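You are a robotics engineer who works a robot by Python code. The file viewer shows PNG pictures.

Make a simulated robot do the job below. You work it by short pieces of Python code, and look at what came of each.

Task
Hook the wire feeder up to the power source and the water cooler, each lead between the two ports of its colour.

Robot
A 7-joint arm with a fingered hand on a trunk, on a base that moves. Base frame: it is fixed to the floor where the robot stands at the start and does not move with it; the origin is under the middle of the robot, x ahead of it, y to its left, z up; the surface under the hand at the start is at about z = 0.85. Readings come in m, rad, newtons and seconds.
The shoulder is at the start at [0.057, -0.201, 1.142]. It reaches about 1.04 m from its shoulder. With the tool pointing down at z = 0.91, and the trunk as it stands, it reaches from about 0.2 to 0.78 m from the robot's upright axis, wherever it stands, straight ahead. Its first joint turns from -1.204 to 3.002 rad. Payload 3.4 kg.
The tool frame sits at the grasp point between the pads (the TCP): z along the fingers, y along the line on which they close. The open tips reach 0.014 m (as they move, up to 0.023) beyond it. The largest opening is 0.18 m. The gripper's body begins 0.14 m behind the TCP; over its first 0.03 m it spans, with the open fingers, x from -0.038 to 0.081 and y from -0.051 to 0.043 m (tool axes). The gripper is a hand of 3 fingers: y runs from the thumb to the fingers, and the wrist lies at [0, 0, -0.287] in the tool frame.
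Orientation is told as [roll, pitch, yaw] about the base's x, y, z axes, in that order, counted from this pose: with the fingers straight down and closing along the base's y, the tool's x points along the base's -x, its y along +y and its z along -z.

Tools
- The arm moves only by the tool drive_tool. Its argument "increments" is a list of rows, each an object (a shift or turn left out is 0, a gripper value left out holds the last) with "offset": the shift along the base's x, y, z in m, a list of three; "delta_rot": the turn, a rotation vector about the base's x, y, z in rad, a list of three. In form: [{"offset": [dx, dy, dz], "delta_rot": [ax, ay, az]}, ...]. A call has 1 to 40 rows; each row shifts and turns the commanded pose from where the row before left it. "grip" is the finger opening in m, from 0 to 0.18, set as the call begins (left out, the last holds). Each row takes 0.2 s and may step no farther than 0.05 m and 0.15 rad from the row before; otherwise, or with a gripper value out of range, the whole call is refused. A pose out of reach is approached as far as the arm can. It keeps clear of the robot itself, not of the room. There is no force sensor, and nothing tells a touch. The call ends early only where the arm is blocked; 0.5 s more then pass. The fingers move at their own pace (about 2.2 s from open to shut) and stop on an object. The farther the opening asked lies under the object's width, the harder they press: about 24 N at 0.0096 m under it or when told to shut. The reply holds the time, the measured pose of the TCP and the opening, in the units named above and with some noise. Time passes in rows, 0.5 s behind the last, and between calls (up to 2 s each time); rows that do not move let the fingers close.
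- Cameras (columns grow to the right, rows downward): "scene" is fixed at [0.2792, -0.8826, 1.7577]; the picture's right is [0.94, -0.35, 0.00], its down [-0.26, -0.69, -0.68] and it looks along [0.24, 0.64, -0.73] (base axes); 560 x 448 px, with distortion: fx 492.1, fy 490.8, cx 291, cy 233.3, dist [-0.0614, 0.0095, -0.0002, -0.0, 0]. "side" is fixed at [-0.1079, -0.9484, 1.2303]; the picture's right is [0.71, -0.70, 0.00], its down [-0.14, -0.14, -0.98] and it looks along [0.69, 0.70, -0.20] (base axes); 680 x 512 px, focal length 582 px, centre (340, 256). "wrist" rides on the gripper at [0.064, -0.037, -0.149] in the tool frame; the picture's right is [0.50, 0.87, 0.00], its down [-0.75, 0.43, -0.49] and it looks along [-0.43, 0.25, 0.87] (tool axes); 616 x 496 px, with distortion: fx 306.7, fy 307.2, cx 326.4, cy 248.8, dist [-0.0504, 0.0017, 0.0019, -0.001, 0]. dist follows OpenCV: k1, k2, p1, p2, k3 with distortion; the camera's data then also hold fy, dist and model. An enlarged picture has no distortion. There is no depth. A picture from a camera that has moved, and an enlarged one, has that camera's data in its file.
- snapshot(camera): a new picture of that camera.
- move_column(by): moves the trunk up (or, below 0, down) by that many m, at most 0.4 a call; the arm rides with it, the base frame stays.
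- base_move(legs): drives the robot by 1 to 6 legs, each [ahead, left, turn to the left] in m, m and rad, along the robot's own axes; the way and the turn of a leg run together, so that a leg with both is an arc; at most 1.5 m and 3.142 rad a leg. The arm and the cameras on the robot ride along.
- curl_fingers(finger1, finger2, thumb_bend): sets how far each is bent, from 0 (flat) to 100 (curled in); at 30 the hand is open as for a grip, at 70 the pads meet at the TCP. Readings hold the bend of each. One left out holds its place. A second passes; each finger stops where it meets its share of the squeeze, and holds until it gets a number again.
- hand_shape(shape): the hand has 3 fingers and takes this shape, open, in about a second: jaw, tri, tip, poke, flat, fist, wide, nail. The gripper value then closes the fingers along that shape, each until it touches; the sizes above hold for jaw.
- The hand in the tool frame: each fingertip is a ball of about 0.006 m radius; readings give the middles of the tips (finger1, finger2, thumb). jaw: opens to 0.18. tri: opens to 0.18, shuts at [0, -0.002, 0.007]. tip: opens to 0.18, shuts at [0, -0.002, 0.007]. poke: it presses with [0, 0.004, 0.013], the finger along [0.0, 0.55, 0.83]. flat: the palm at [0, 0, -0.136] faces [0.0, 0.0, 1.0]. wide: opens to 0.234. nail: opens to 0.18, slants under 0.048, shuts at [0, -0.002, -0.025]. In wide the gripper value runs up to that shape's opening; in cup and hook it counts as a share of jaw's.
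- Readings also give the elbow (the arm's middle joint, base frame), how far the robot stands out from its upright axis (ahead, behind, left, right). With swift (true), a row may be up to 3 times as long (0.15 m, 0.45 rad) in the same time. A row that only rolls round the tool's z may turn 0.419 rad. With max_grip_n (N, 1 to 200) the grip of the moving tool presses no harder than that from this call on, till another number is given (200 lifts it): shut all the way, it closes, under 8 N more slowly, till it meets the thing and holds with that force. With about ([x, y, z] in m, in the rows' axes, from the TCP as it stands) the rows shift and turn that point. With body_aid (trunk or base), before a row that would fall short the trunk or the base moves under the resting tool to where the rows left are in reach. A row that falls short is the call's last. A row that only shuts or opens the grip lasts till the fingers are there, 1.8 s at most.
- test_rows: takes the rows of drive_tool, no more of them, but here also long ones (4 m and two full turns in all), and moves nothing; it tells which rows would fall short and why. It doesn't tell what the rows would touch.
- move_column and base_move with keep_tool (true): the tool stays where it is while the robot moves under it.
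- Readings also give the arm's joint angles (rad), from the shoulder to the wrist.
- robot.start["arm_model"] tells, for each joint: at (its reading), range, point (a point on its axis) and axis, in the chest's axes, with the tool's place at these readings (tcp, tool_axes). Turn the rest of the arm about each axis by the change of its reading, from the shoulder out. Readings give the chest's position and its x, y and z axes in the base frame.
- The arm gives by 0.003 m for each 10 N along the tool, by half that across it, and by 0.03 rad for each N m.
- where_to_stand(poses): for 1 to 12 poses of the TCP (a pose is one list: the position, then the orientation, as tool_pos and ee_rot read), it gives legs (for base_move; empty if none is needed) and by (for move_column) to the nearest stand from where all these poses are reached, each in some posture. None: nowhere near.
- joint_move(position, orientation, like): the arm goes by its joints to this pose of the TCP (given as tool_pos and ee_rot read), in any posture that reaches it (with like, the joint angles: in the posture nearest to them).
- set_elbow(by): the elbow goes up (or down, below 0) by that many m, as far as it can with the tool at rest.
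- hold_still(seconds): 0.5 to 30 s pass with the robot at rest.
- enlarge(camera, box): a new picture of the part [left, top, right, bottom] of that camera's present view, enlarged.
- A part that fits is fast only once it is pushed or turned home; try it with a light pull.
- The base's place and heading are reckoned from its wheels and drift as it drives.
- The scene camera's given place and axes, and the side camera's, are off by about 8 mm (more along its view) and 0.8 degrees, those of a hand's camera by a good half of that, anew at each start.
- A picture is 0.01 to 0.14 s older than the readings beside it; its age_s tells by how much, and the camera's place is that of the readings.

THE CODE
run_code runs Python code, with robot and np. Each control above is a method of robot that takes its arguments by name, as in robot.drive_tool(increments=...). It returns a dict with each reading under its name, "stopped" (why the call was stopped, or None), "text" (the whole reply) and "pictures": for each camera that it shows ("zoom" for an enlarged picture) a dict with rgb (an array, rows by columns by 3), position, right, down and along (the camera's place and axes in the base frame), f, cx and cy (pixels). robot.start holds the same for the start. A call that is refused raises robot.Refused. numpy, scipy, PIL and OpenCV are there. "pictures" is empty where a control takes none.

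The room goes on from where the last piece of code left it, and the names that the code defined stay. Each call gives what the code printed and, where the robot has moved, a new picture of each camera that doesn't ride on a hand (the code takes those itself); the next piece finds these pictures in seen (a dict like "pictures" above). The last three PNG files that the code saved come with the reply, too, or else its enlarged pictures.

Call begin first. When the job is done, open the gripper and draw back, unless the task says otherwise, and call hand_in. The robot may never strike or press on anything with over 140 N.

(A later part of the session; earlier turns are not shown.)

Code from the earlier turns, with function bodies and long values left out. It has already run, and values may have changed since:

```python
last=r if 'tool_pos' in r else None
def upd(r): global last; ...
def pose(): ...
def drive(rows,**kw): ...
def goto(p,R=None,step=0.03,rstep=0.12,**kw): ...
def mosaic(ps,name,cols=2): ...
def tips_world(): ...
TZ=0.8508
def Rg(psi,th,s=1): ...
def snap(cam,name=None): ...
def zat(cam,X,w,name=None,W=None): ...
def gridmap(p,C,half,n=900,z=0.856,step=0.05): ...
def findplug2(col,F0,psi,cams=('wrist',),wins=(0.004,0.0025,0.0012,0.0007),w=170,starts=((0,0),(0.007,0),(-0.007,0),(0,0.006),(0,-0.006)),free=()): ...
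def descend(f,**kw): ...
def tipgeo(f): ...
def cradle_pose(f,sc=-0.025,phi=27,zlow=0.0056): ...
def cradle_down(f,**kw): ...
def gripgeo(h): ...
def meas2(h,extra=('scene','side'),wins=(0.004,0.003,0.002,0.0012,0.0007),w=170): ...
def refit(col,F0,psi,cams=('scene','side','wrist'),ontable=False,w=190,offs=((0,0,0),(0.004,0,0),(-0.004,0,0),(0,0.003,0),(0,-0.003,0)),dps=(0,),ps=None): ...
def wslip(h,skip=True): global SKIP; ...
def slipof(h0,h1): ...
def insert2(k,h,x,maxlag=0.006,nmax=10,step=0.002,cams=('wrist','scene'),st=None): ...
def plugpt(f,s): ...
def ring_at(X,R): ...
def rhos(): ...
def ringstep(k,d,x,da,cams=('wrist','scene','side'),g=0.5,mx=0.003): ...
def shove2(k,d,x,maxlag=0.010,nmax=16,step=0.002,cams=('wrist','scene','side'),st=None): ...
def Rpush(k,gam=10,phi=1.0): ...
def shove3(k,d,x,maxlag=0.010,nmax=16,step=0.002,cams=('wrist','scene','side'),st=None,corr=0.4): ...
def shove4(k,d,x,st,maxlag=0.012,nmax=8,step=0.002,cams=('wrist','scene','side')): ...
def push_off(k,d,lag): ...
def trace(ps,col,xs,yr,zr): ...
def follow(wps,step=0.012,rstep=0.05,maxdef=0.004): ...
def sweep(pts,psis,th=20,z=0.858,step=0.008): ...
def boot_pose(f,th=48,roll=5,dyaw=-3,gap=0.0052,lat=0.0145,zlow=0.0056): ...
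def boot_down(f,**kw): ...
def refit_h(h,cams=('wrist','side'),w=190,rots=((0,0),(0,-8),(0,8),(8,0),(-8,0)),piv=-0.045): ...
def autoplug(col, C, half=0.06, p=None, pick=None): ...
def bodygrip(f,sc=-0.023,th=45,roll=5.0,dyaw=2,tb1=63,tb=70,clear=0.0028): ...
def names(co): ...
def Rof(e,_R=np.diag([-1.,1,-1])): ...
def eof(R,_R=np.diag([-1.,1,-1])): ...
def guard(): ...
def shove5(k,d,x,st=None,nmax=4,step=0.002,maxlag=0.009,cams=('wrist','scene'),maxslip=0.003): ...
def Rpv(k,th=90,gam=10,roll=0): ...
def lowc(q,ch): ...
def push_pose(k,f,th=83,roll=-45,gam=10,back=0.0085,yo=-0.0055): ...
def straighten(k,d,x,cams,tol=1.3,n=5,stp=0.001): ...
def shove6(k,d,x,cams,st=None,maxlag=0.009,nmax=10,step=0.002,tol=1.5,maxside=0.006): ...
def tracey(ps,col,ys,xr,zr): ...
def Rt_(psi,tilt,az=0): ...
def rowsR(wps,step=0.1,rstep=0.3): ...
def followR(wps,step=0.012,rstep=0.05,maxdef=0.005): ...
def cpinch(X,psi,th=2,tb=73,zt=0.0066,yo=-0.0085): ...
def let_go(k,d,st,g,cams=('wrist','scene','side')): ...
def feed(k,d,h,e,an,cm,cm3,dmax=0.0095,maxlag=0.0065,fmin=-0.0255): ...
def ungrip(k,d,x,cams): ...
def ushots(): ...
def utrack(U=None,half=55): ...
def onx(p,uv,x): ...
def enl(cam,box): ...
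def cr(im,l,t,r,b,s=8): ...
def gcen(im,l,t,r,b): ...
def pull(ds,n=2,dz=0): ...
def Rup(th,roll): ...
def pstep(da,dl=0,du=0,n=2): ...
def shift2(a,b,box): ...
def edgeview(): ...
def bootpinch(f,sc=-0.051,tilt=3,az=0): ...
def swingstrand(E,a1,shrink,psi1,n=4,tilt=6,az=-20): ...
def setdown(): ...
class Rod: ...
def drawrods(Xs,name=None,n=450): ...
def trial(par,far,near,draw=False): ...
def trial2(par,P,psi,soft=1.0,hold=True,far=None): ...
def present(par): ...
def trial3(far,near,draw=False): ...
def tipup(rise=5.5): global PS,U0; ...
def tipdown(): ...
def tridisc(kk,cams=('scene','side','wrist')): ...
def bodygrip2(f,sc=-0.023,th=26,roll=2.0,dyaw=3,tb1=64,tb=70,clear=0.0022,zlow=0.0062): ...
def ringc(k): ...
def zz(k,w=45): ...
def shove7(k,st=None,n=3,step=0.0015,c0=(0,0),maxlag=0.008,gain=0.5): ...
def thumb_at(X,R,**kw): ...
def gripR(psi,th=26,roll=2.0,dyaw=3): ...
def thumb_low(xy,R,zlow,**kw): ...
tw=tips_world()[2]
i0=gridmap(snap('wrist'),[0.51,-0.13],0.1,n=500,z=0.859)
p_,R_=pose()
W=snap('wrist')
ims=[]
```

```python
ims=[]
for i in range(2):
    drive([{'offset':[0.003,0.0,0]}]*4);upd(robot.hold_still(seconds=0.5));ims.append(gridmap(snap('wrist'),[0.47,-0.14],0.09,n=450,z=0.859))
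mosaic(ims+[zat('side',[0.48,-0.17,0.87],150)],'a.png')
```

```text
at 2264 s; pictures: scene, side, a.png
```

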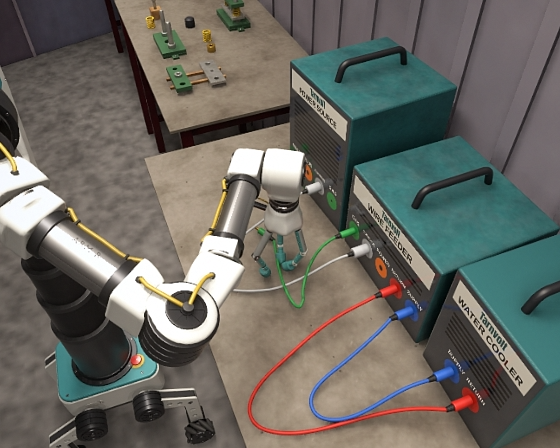

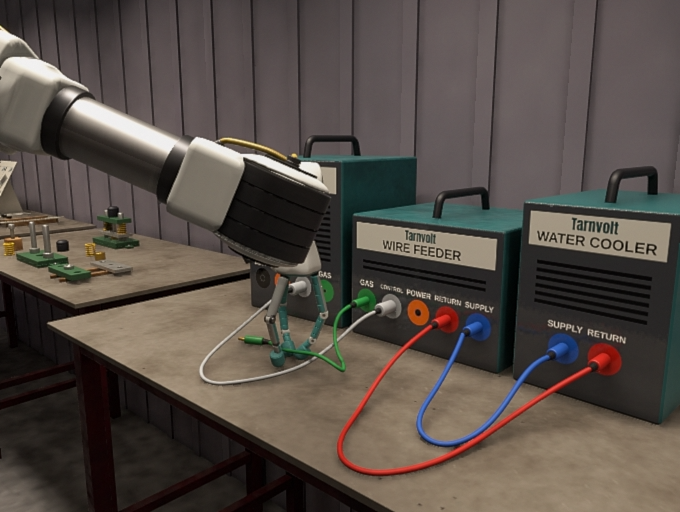

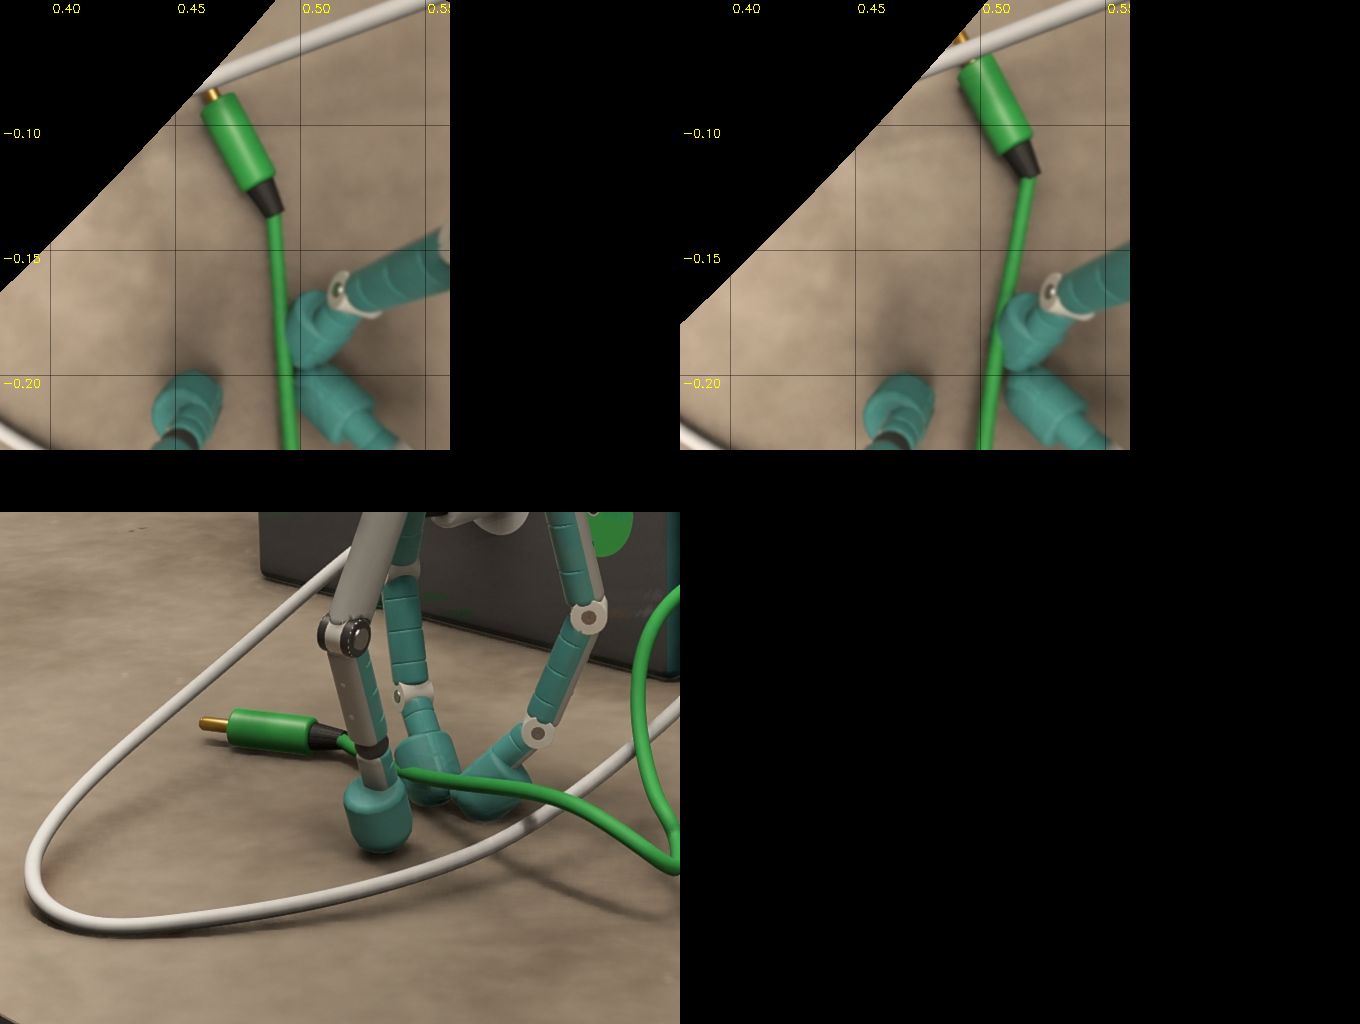

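```python
ims=[]
drive([{'offset':[0.002,0.0,0]}]*5);upd(robot.hold_still(seconds=1));ims.append(gridmap(snap('wrist'),[0.51,-0.13],0.09,n=450,z=0.859))
drive([{'offset':[0.002,0.0,0]}]*3);upd(robot.hold_still(seconds=1));ims.append(gridmap(snap('wrist'),[0.51,-0.13],0.09,n=450,z=0.859))
mosaic(ims+[zat('side',[0.50,-0.15,0.87],150),snap('wrist')],'a.png')
```

```text
at 2268 s; pictures: scene, side, a.png
```

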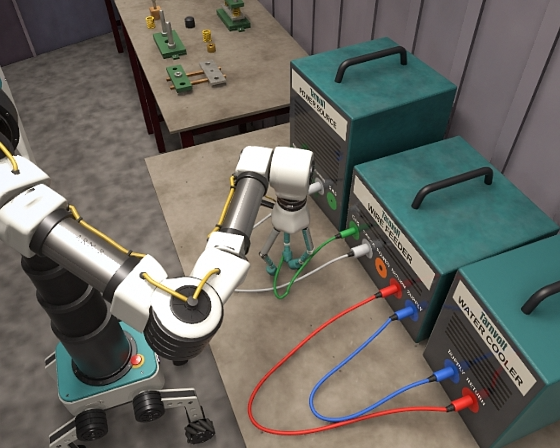

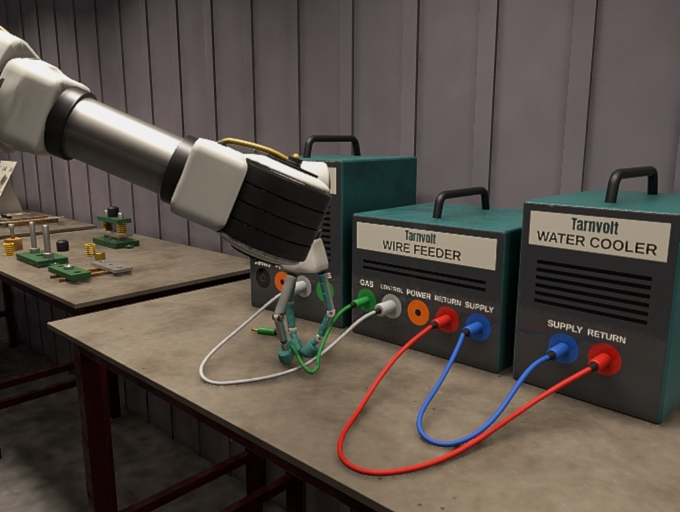

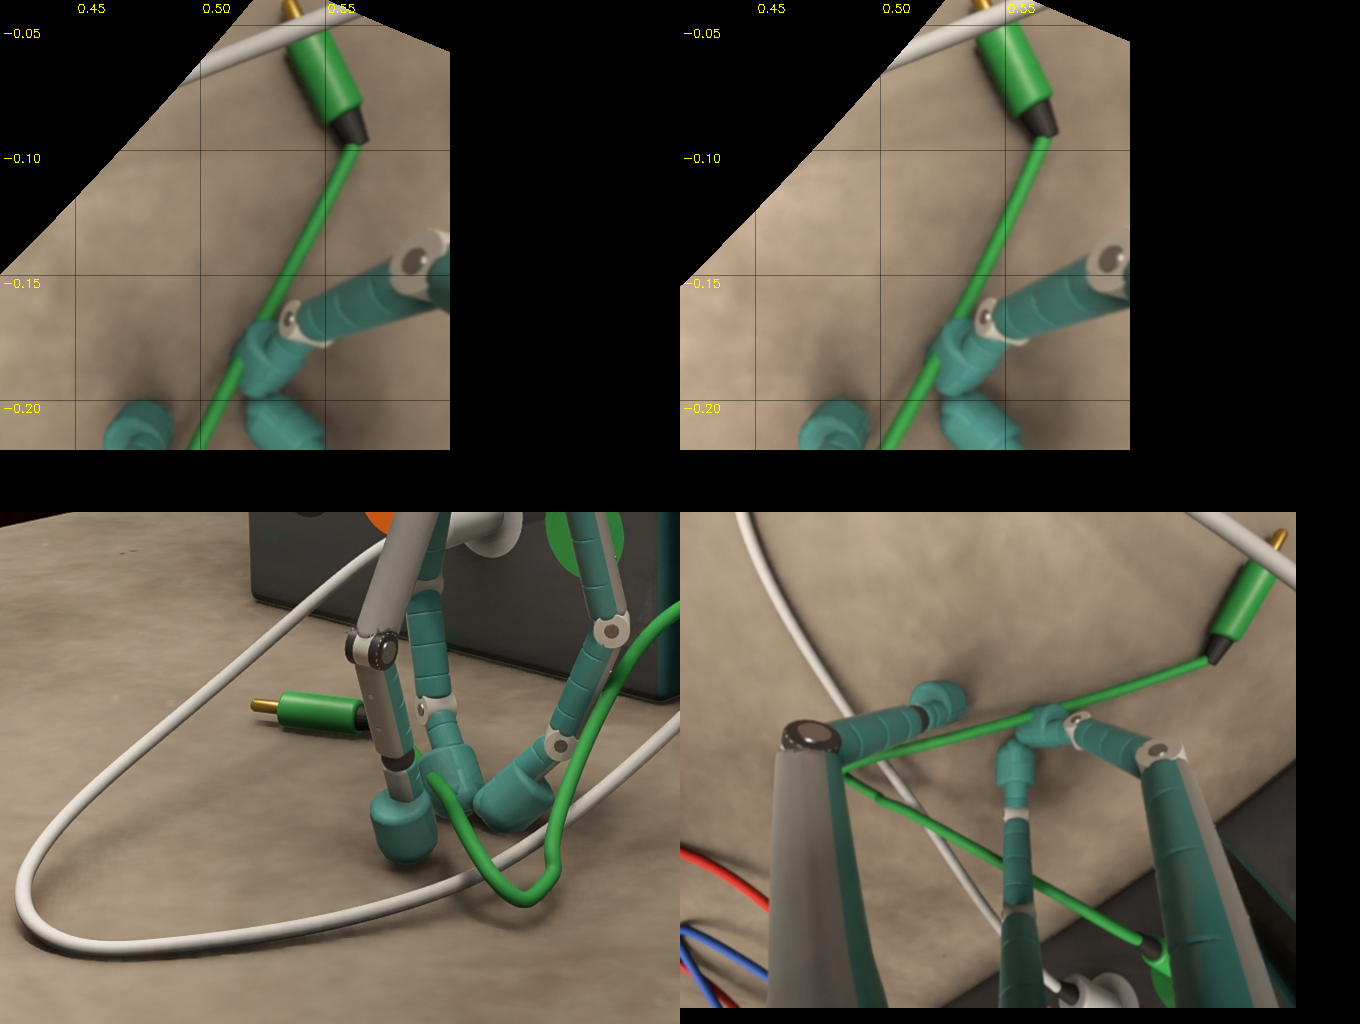

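```python
drive([{'offset':[-0.003,0.0,0]}]*8);upd(robot.hold_still(seconds=0.5))
W=snap('wrist');pw=zat('wrist',[0.505,-0.16,0.87],400);pd_=zat('side',[0.50,-0.18,0.87],130)
tr=tracey([pw,pd_],'green',np.arange(-0.14,-0.25,-0.02),(0.46,0.55),(0.852,0.895))
mosaic([gridmap(W,[0.50,-0.15],0.1,n=500,z=0.859),pd_,W],'a.png');print((tips_world()-[0,0,TZ]).round(4).tolist())
```

```text
[ 0.5255 -0.14    0.8625] h 11.7 0.65
[ 0.514  -0.16    0.8565] h 5.7 0.69
[ 0.4925 -0.18    0.8785] h 27.7 0.35
[ 0.488 -0.2    0.871] h 20.2 0.74
[ 0.48   -0.22    0.8755] h 24.7 0.73
[ 0.4735 -0.24    0.879 ] h 28.2 0.79
[[0.5059, -0.1926, 0.0088], [0.5077, -0.2044, 0.0079], [0.467, -0.2092, 0.0071]]
at 2271 s; pictures: scene, side, a.png
```

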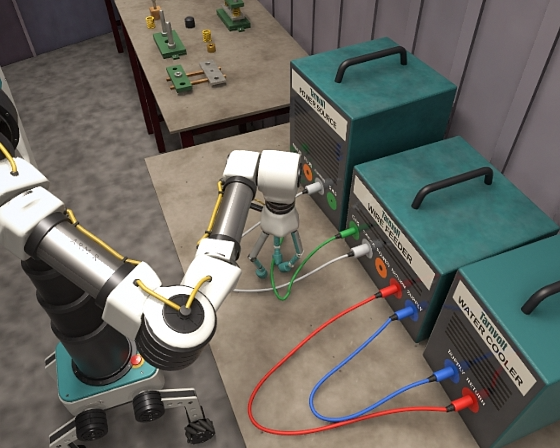

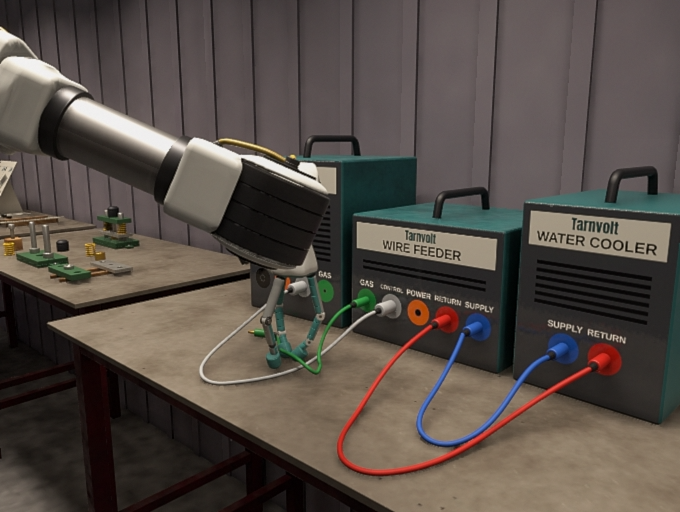

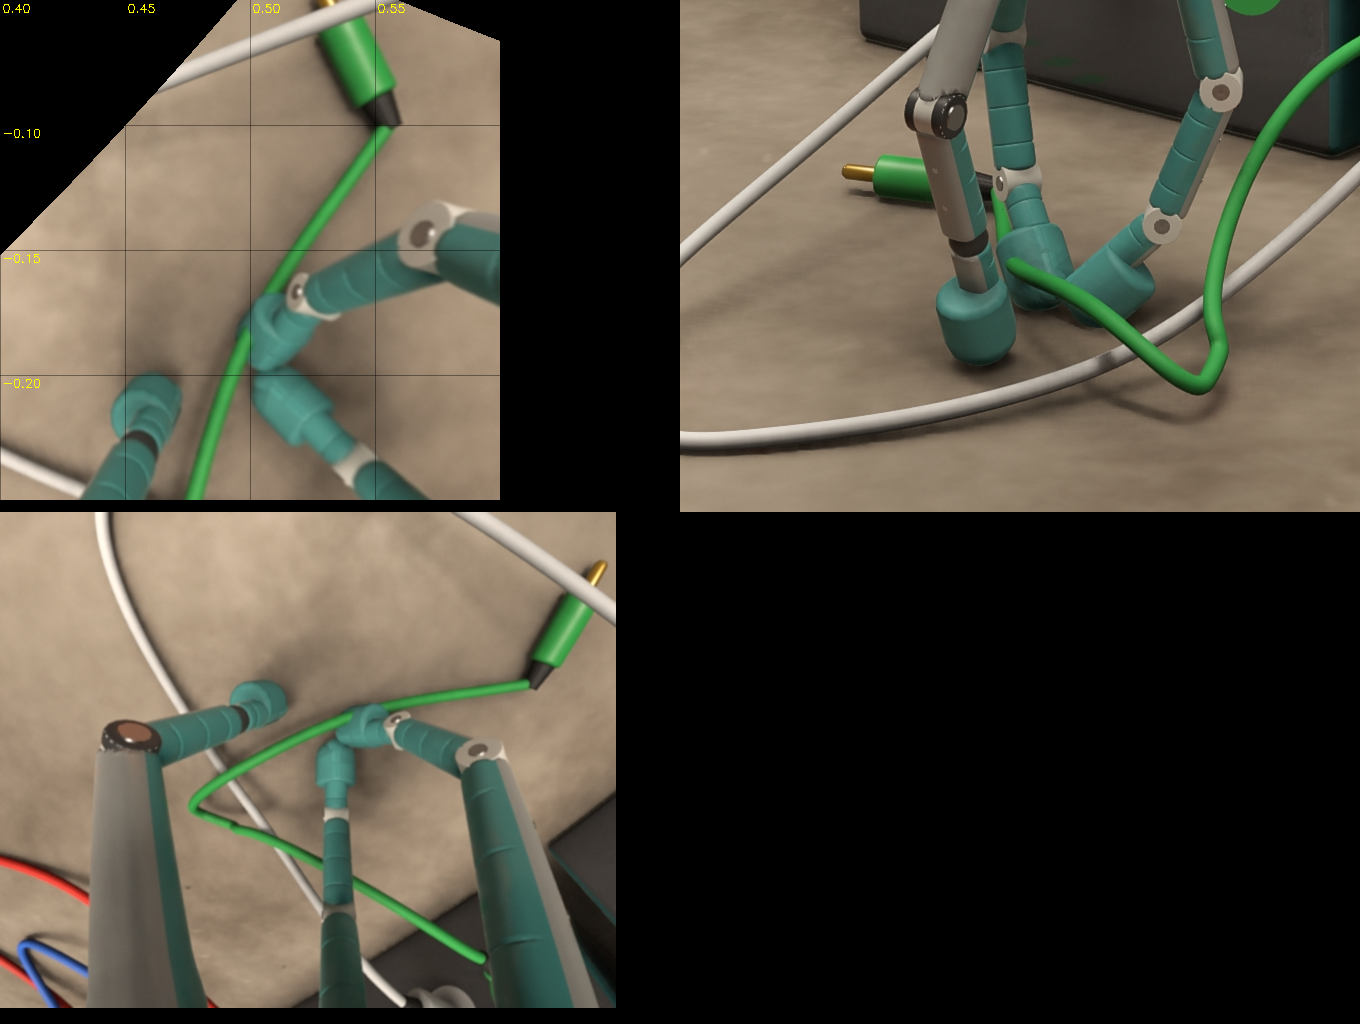

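```python
p_,R_=pose()
goto(p_+[0.026,0.004,0.002],Rg(70,3),step=0.005,rstep=0.08)
drive([{'offset':[0.002,-0.001,0.005]}]*5+[{'offset':[0.002,0.008,0.008]}]*5);upd(robot.hold_still(seconds=1.5))
W=snap('wrist');pw=zat('wrist',[0.53,-0.14,0.87],400);pd_=zat('side',[0.53,-0.15,0.87],130)
tr=tracey([pw,pd_],'green',np.arange(-0.11,-0.2,-0.015),(0.48,0.58),(0.852,0.885))
mosaic([gridmap(W,[0.53,-0.12],0.1,n=500,z=0.859),pd_,W],'a.png');print((tips_world()-[0,0,TZ]).round(4).tolist())
```

```text
at [ 0.5302 -0.1942  0.8695] err [0.0003 0.0014 0.0012] rot err 0.006 open 0.0263
[ 0.568 -0.11   0.855] h 4.2 0.65
[ 0.559 -0.125  0.856] h 5.2 0.65
[ 0.5495 -0.14    0.8575] h 6.7 0.64
[ 0.541 -0.155  0.852] h 1.2 0.65
[ 0.5295 -0.17    0.8555] h 4.7 0.64
[ 0.52  -0.185  0.852] h 1.2 0.62
[ 0.509 -0.2    0.855] h 4.2 0.66
[[0.5568, -0.1573, 0.0787], [0.5514, -0.1679, 0.0778], [0.5156, -0.148, 0.0769]]
at 2277 s; pictures: scene, side, a.png
```

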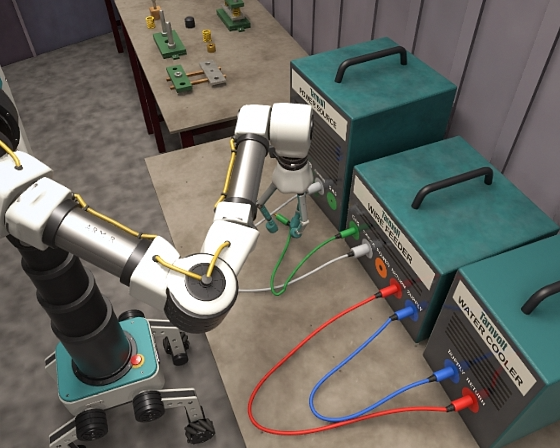

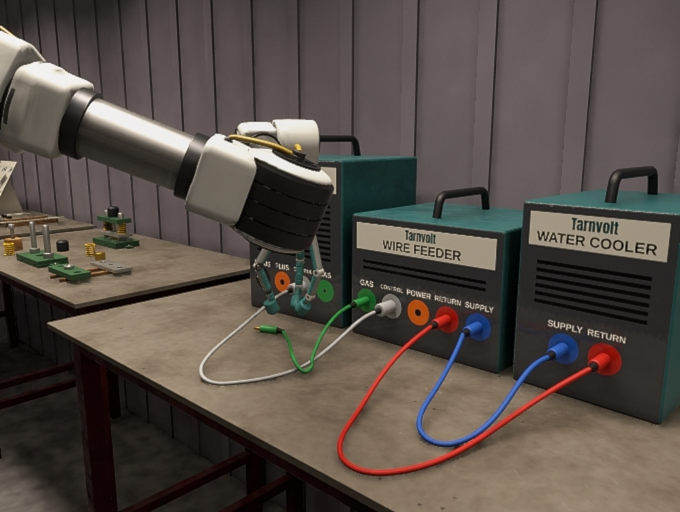

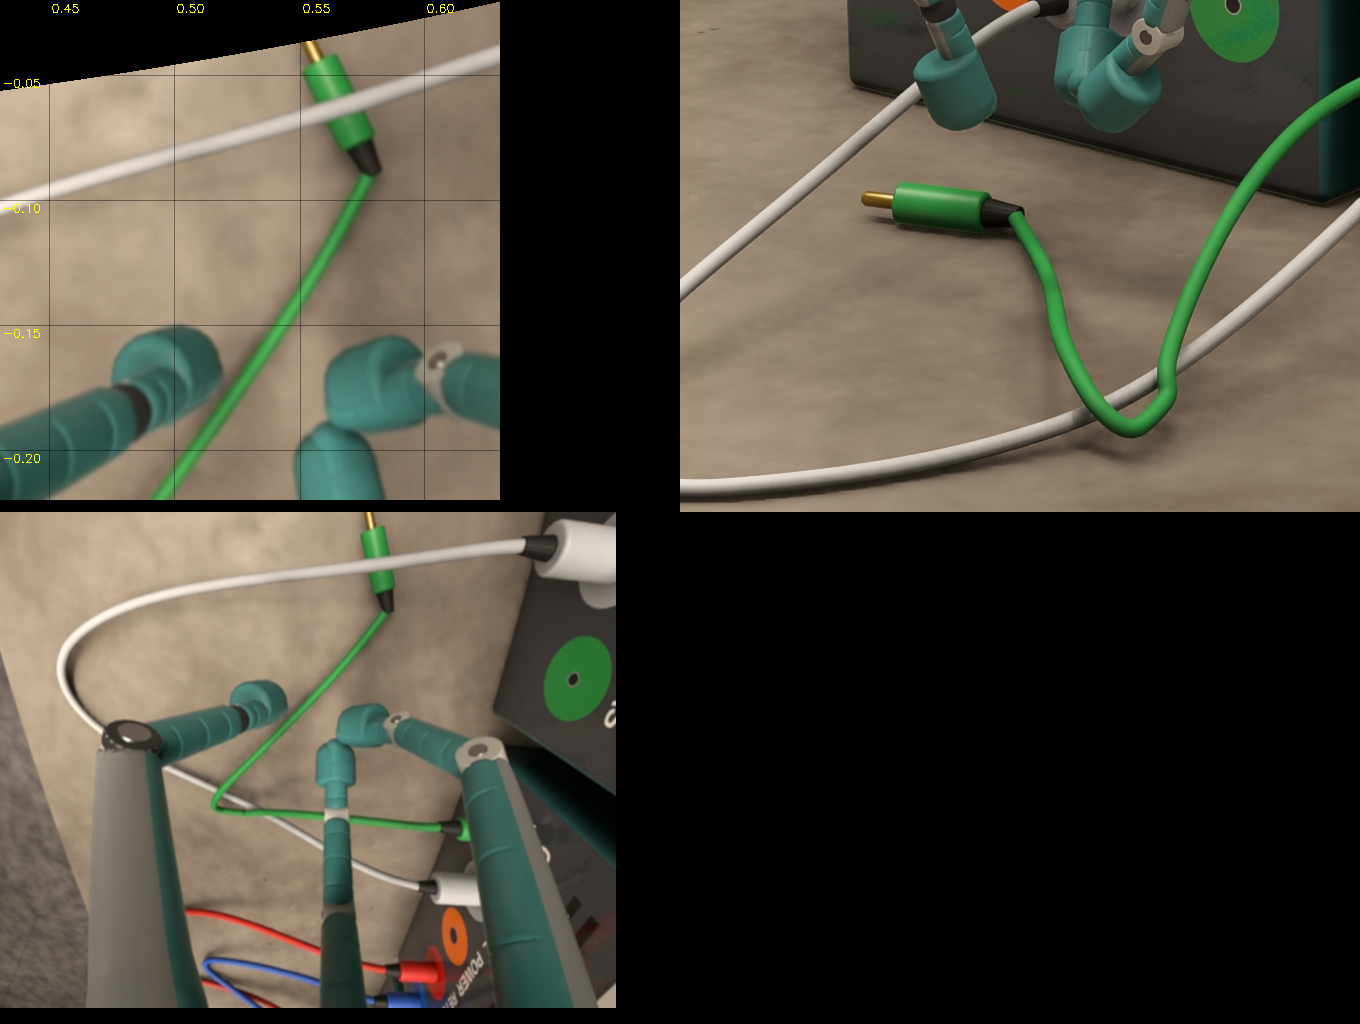

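```python
upd(robot.curl_fingers(thumb_bend=61))
ims=cpinch([0.5575,-0.1225],60,th=0,zt=0.0108)
drive([{'offset':[-0.001,-0.003,0.004]}]*4)
p_,R_=pose()
goto([0.535,-0.188,p_[2]],Rg(86,0),step=0.008,rstep=0.06)
W=snap('wrist')
mosaic([ims[1],gridmap(W,[0.53,-0.13],0.1,n=500,z=0.859),zat('side',[0.53,-0.17,0.87],150)],'a.png');print((tips_world()-[0,0,TZ]).round(4).tolist())
```

```text
at [ 0.564  -0.1267  0.8959] err [-0.0009  0.     -0.0012] rot err 0.003 open 0.0153
settled 1 err mm [-0.3 -0.2 -0.9] rot [-0.006 -0.    -0.004]
[[0.5714, -0.1234, 0.0122], [0.5643, -0.133, 0.0119], [0.5422, -0.1134, 0.0112]]
[[0.0057, 0.0056, 0.0081], [-0.0058, 0.0064, 0.0076], [-0.0001, -0.0069, 0.0076]] [69.0, 69.0, 69.0] [[0.573, -0.1245, 0.0109], [0.568, -0.1349, 0.0114], [0.5593, -0.1233, 0.0114]]
[[0.0062, 0.0068, 0.0077], [-0.0058, 0.0064, 0.0076], [-0.0001, -0.0069, 0.0076]] [69.0, 69.0, 69.0]
at [ 0.5331 -0.189   0.8867] err [-0.0019 -0.001   0.0003] rot err 0.005 open 0.0
[[0.5404, -0.1833, 0.0282], [0.5391, -0.1952, 0.0283], [0.5262, -0.1886, 0.0283]]
at 2288 s; pictures: scene, side, a.png
```

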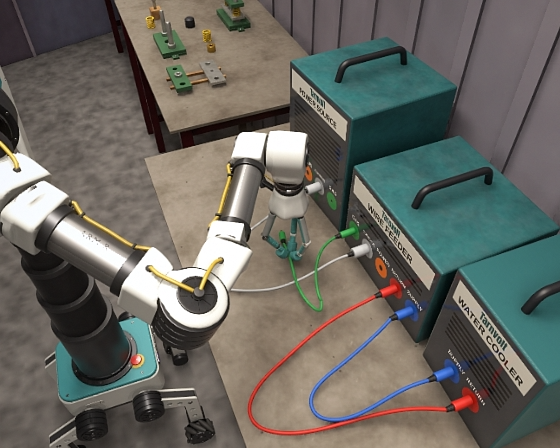

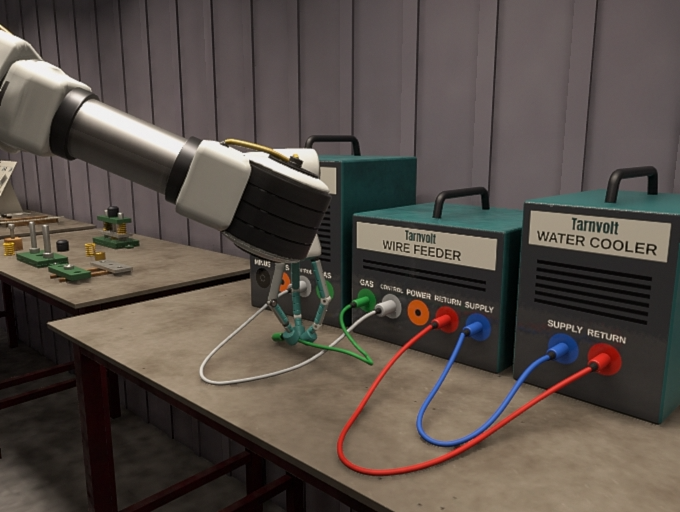

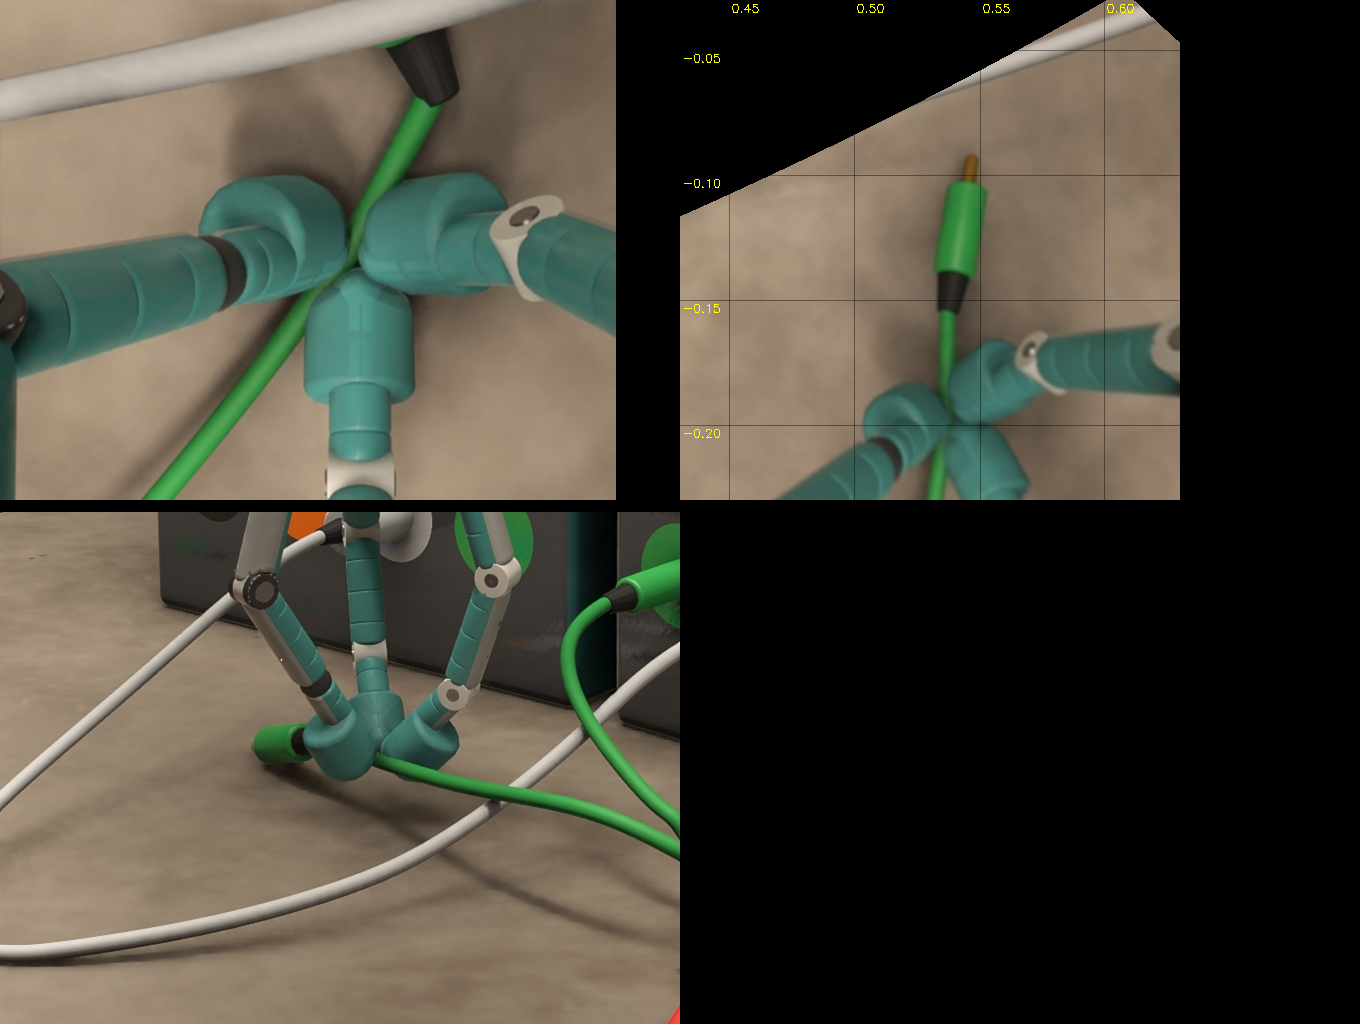

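```python
drive([{'offset':[0.008,0.0,0]},{'offset':[0.008,0.0005,0]}])
drive([{'offset':[0,-0.0003,-0.0042]}]*4)
f,o=findplug2('green',[0.548,-0.102],96,cams=('wrist',))
p_,R_=pose()
goto(p_+[-0.038,-0.003,0],Rg(92,0),step=0.006,rstep=0.04)
f,o=findplug2('green',[0.51,-0.105],96,cams=('wrist',))
mosaic([gridmap(snap('wrist'),[0.51,-0.13],0.1,n=500,z=0.859),zat('side',[0.52,-0.17,0.87],150)],'a.png');print((tips_world()-[0,0,TZ]).round(4).tolist())
```

```text
F [ 0.5525 -0.1022  0.8584] psi 91.4 el -0.0 n [216] med 0.08 {'r': 0.0076, 'Lb': 0.0361, 'rp': 0.0028, 'Lp': 0.0155, 'rb0': 0.0056, 'rb1': 0.004, 'Lboot': 0.0128, 'id': 4.0}
at [ 0.5142 -0.1912  0.8673] err [ 0.0011  0.0015 -0.0045] rot err 0.005 open 0.0
F [ 0.4838 -0.1187  0.8584] psi 131.8 el -0.0 n [39] med 0.00 {'r': 0.0076, 'Lb': 0.0361, 'rp': 0.0028, 'Lp': 0.0155, 'rb0': 0.0056, 'rb1': 0.004, 'Lboot': 0.0128, 'id': 4.0}
[[0.5199, -0.1851, 0.0078], [0.5208, -0.1967, 0.0089], [0.51, -0.1913, 0.0105]]
at 2292 s; pictures: scene, side, a.png
```

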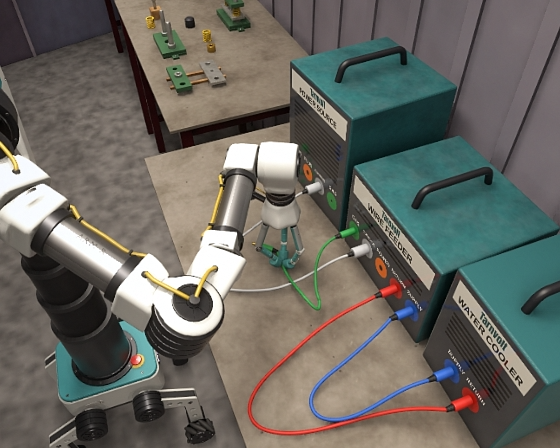

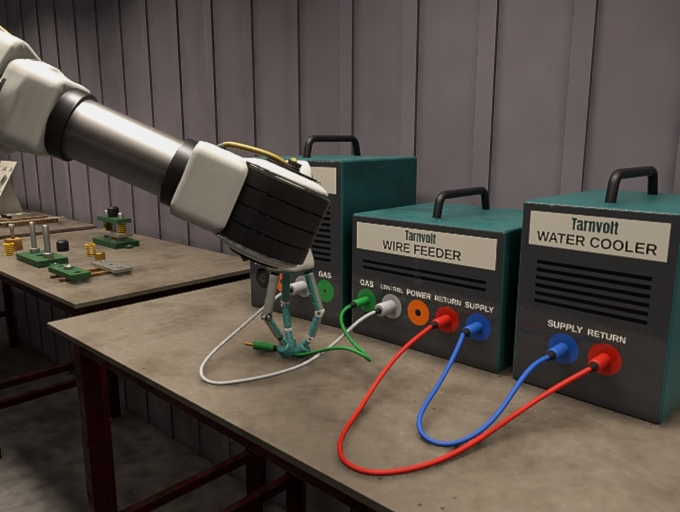

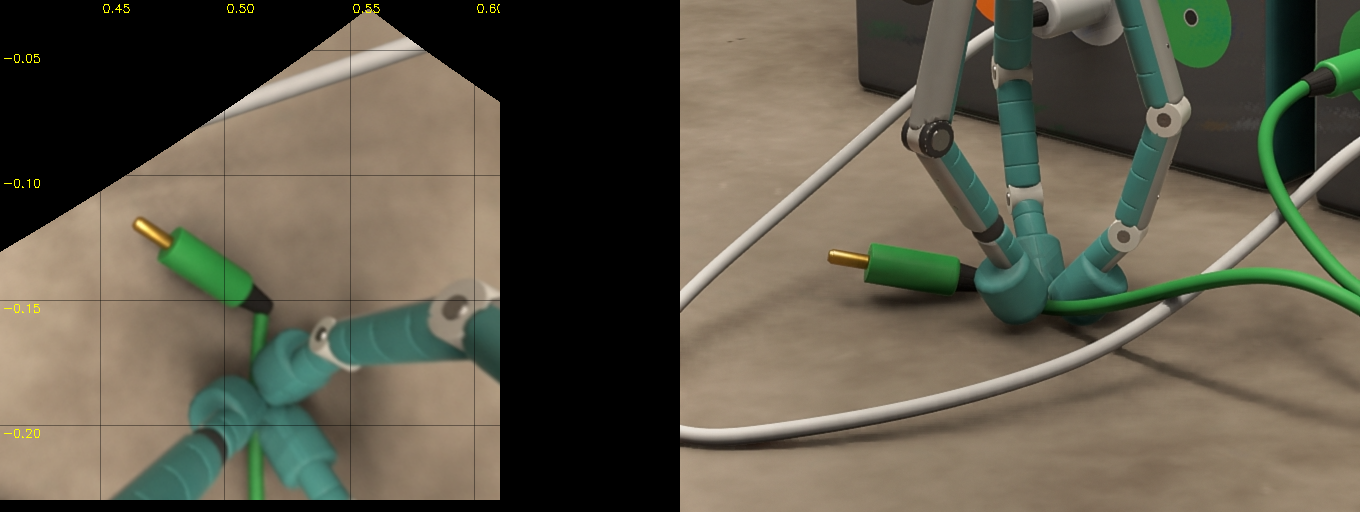

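```python
print(last['fingertips'],last['bend'])
drive([{'offset':[0,0,0.004]}]*4);print(last['fingertips'],last['bend'])
mosaic([gridmap(snap('wrist'),[0.51,-0.14],0.08,n=500,z=0.859),zat('side',[0.51,-0.17,0.87],120),zat('wrist',tips_world().mean(0),220)],'a.png');print((tips_world()-[0,0,TZ]).round(4).tolist())
```

```text
[[0.0059, 0.006, 0.0087], [-0.0058, 0.0064, 0.0076], [0.0001, -0.0042, 0.006]] [69.0, 69.0, 72.0]
[[0.0062, 0.0048, 0.0074], [-0.007, 0.006, 0.0076], [-0.0005, -0.0033, 0.0057]] [69.0, 69.0, 72.0]
[[0.5175, -0.1844, 0.0264], [0.5192, -0.1975, 0.0262], [0.5097, -0.1914, 0.0281]]
at 2294 s; pictures: scene, side, a.png
```

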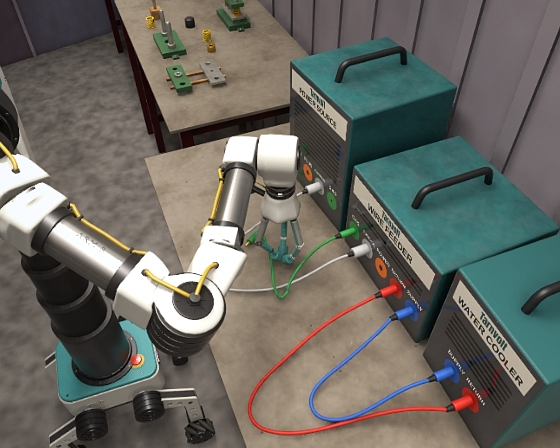

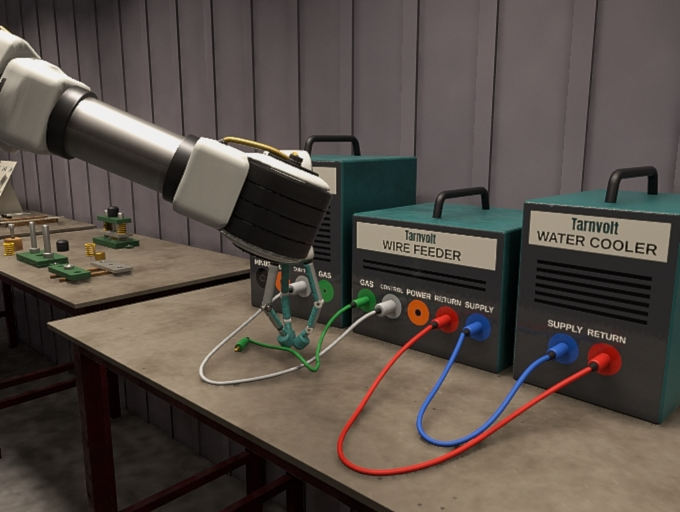

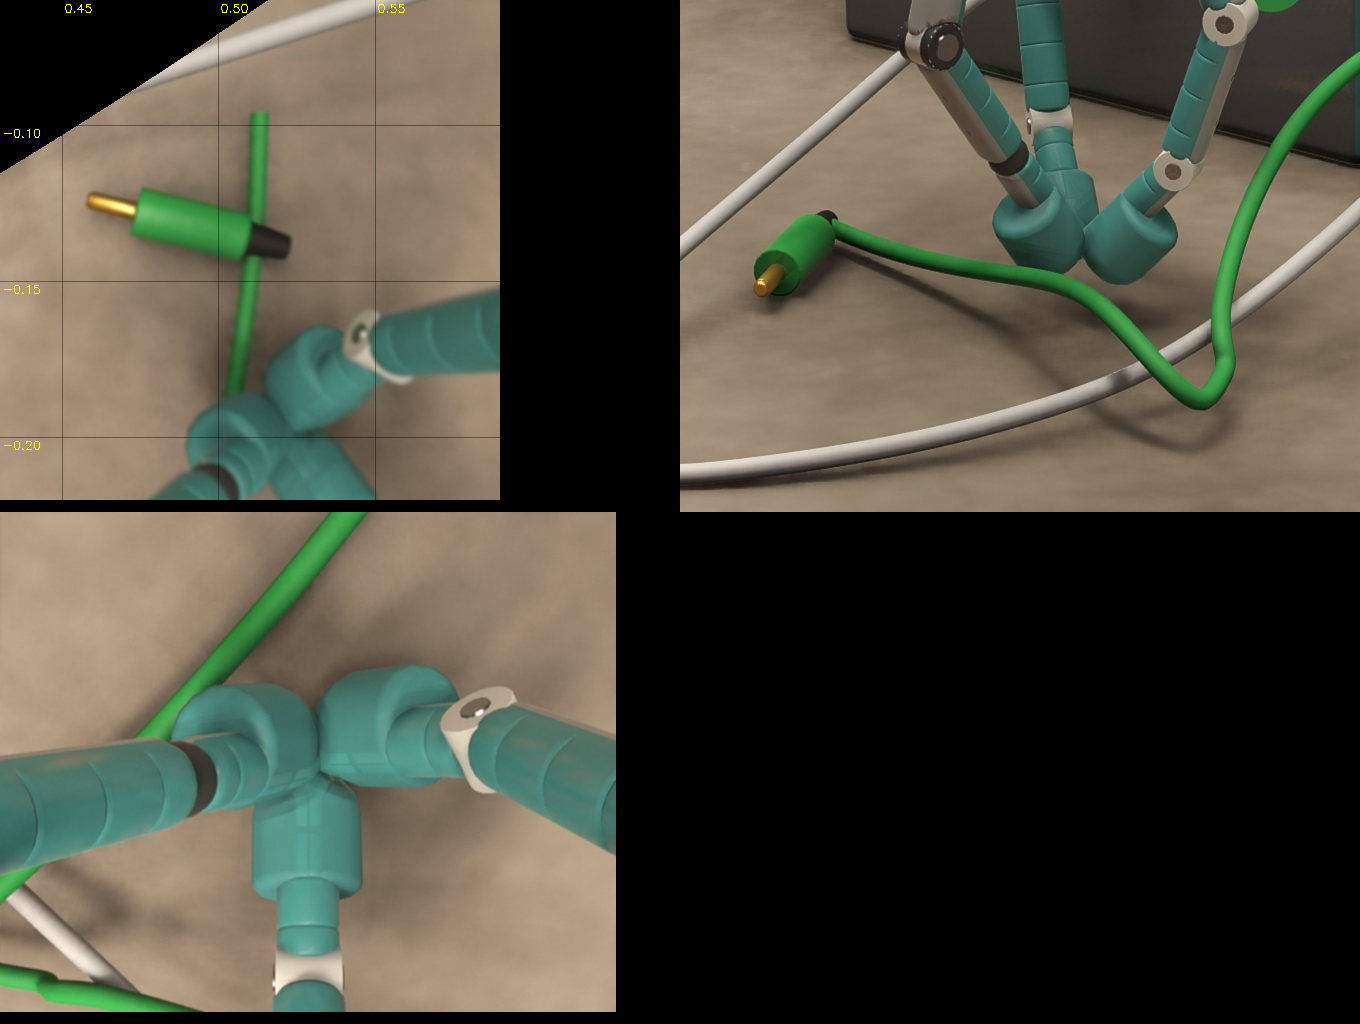

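```python
drive([{'offset':[0.0,0.008,0.01]}]*5);upd(robot.curl_fingers(thumb_bend=61));upd(robot.hold_still(seconds=1.5))
W=snap('wrist');pw=zat('wrist',[0.50,-0.14,0.87],400);pd_=zat('side',[0.50,-0.15,0.87],150)
tr=tracey([pw,pd_],'green',np.arange(-0.11,-0.2,-0.015),(0.46,0.55),(0.852,0.885))
mosaic([gridmap(W,[0.50,-0.12],0.1,n=500,z=0.859),pd_,W,zz('F_green')],'a.png')
```

```text
[ 0.499 -0.11   0.86 ] h 9.2 0.78
[ 0.4985 -0.125   0.861 ] h 10.2 0.8
[ 0.497  -0.14    0.8635] h 12.7 0.77
[ 0.4945 -0.155   0.8665] h 15.7 0.79
[ 0.4965 -0.17    0.868 ] h 17.2 -0.18
[ 0.5135 -0.185   0.863 ] h 12.2 -0.63
[ 0.4855 -0.2     0.877 ] h 26.2 0.8
at 2298 s; pictures: scene, side, a.png
```

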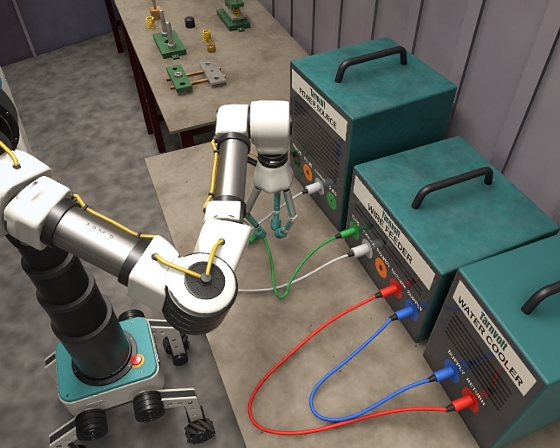

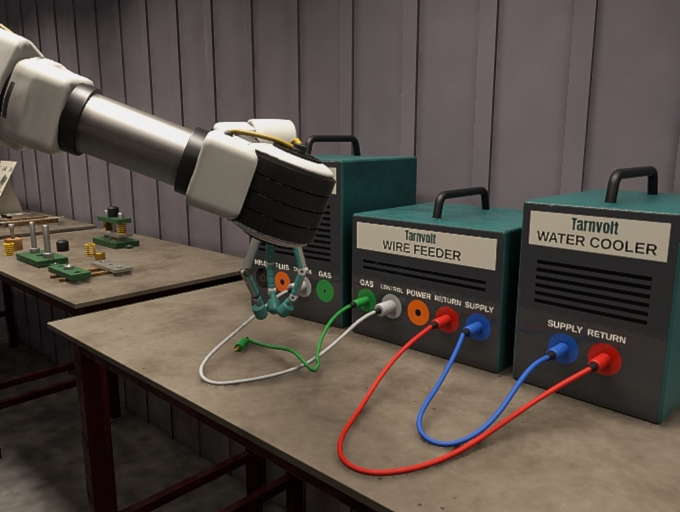

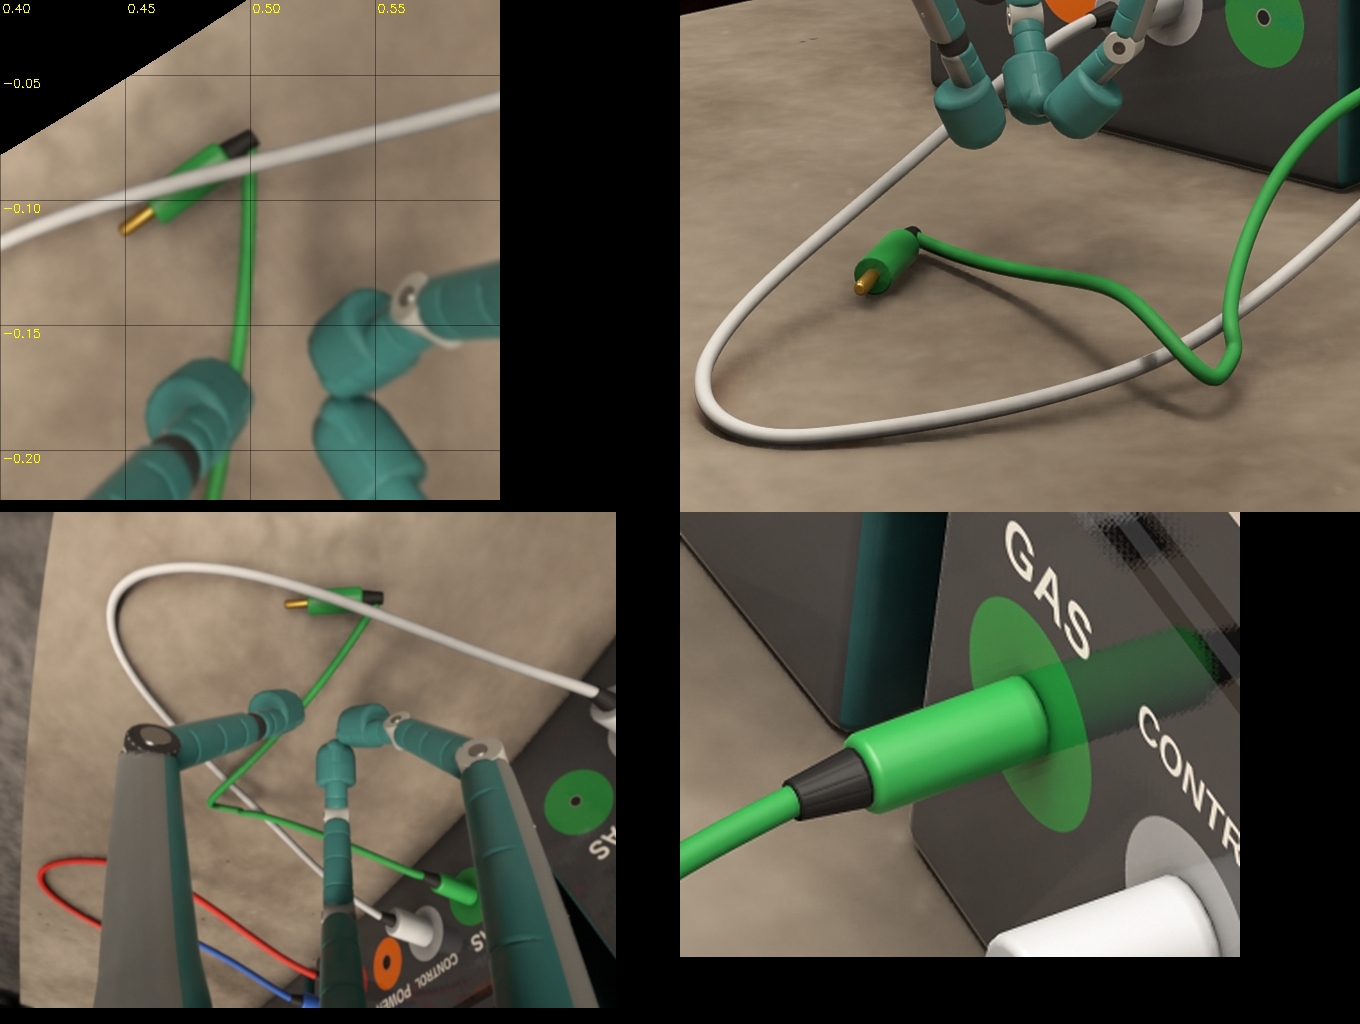

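```python
ims=cpinch([0.4987,-0.121],88,th=0,zt=0.0085)
drive([{'offset':[0.0,-0.002,0.004]}]*4)
p_,R_=pose()
# boot is about (+0.001,+0.045) from the pinch; arc of the boot round the nose
N_=np.array([0.450,-0.113]);b0=np.array([0.50,-0.083]);rows=[];prev=b0
for ang in (15,0,-15,-30,-45,-58,-70):
    b_=N_+0.061*np.array([np.cos(np.radians(ang)),np.sin(np.radians(ang))]);rows.append({'offset':[*(b_-prev),0]});prev=b_
drive(rows)
W=snap('wrist')
mosaic([ims[1],gridmap(W,[0.48,-0.15],0.1,n=500,z=0.859),zat('side',[0.49,-0.19,0.87],150)],'a.png');print((tips_world()-[0,0,TZ]).round(4).tolist(),last['bend'])
```

```text
at [ 0.5073 -0.1207  0.8963] err [0.0001 0.0006 0.0015] rot err 0.006 open 0.0161
settled 1 err mm [ 0.8 -0.6 -0.2] rot [ 0.002 -0.001  0.   ]
[[0.5094, -0.1143, 0.0091], [0.5091, -0.1265, 0.0079], [0.4792, -0.1192, 0.0086]]
[[0.005, 0.0072, 0.0082], [-0.0059, 0.007, 0.0079], [-0.0003, -0.008, 0.0083]] [69.0, 69.0, 70.0] [[0.5137, -0.1162, 0.0079], [0.5131, -0.1271, 0.0082], [0.4983, -0.1209, 0.0078]]
[[0.005, 0.0072, 0.0082], [-0.0059, 0.007, 0.0079], [-0.0003, -0.008, 0.0083]] [69.0, 69.0, 70.0]
[[0.4844, -0.2137, 0.0257], [0.4838, -0.2246, 0.026], [0.469, -0.2184, 0.0256]] [69.0, 69.0, 70.0]
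at 2308 s; pictures: scene, side, a.png
```

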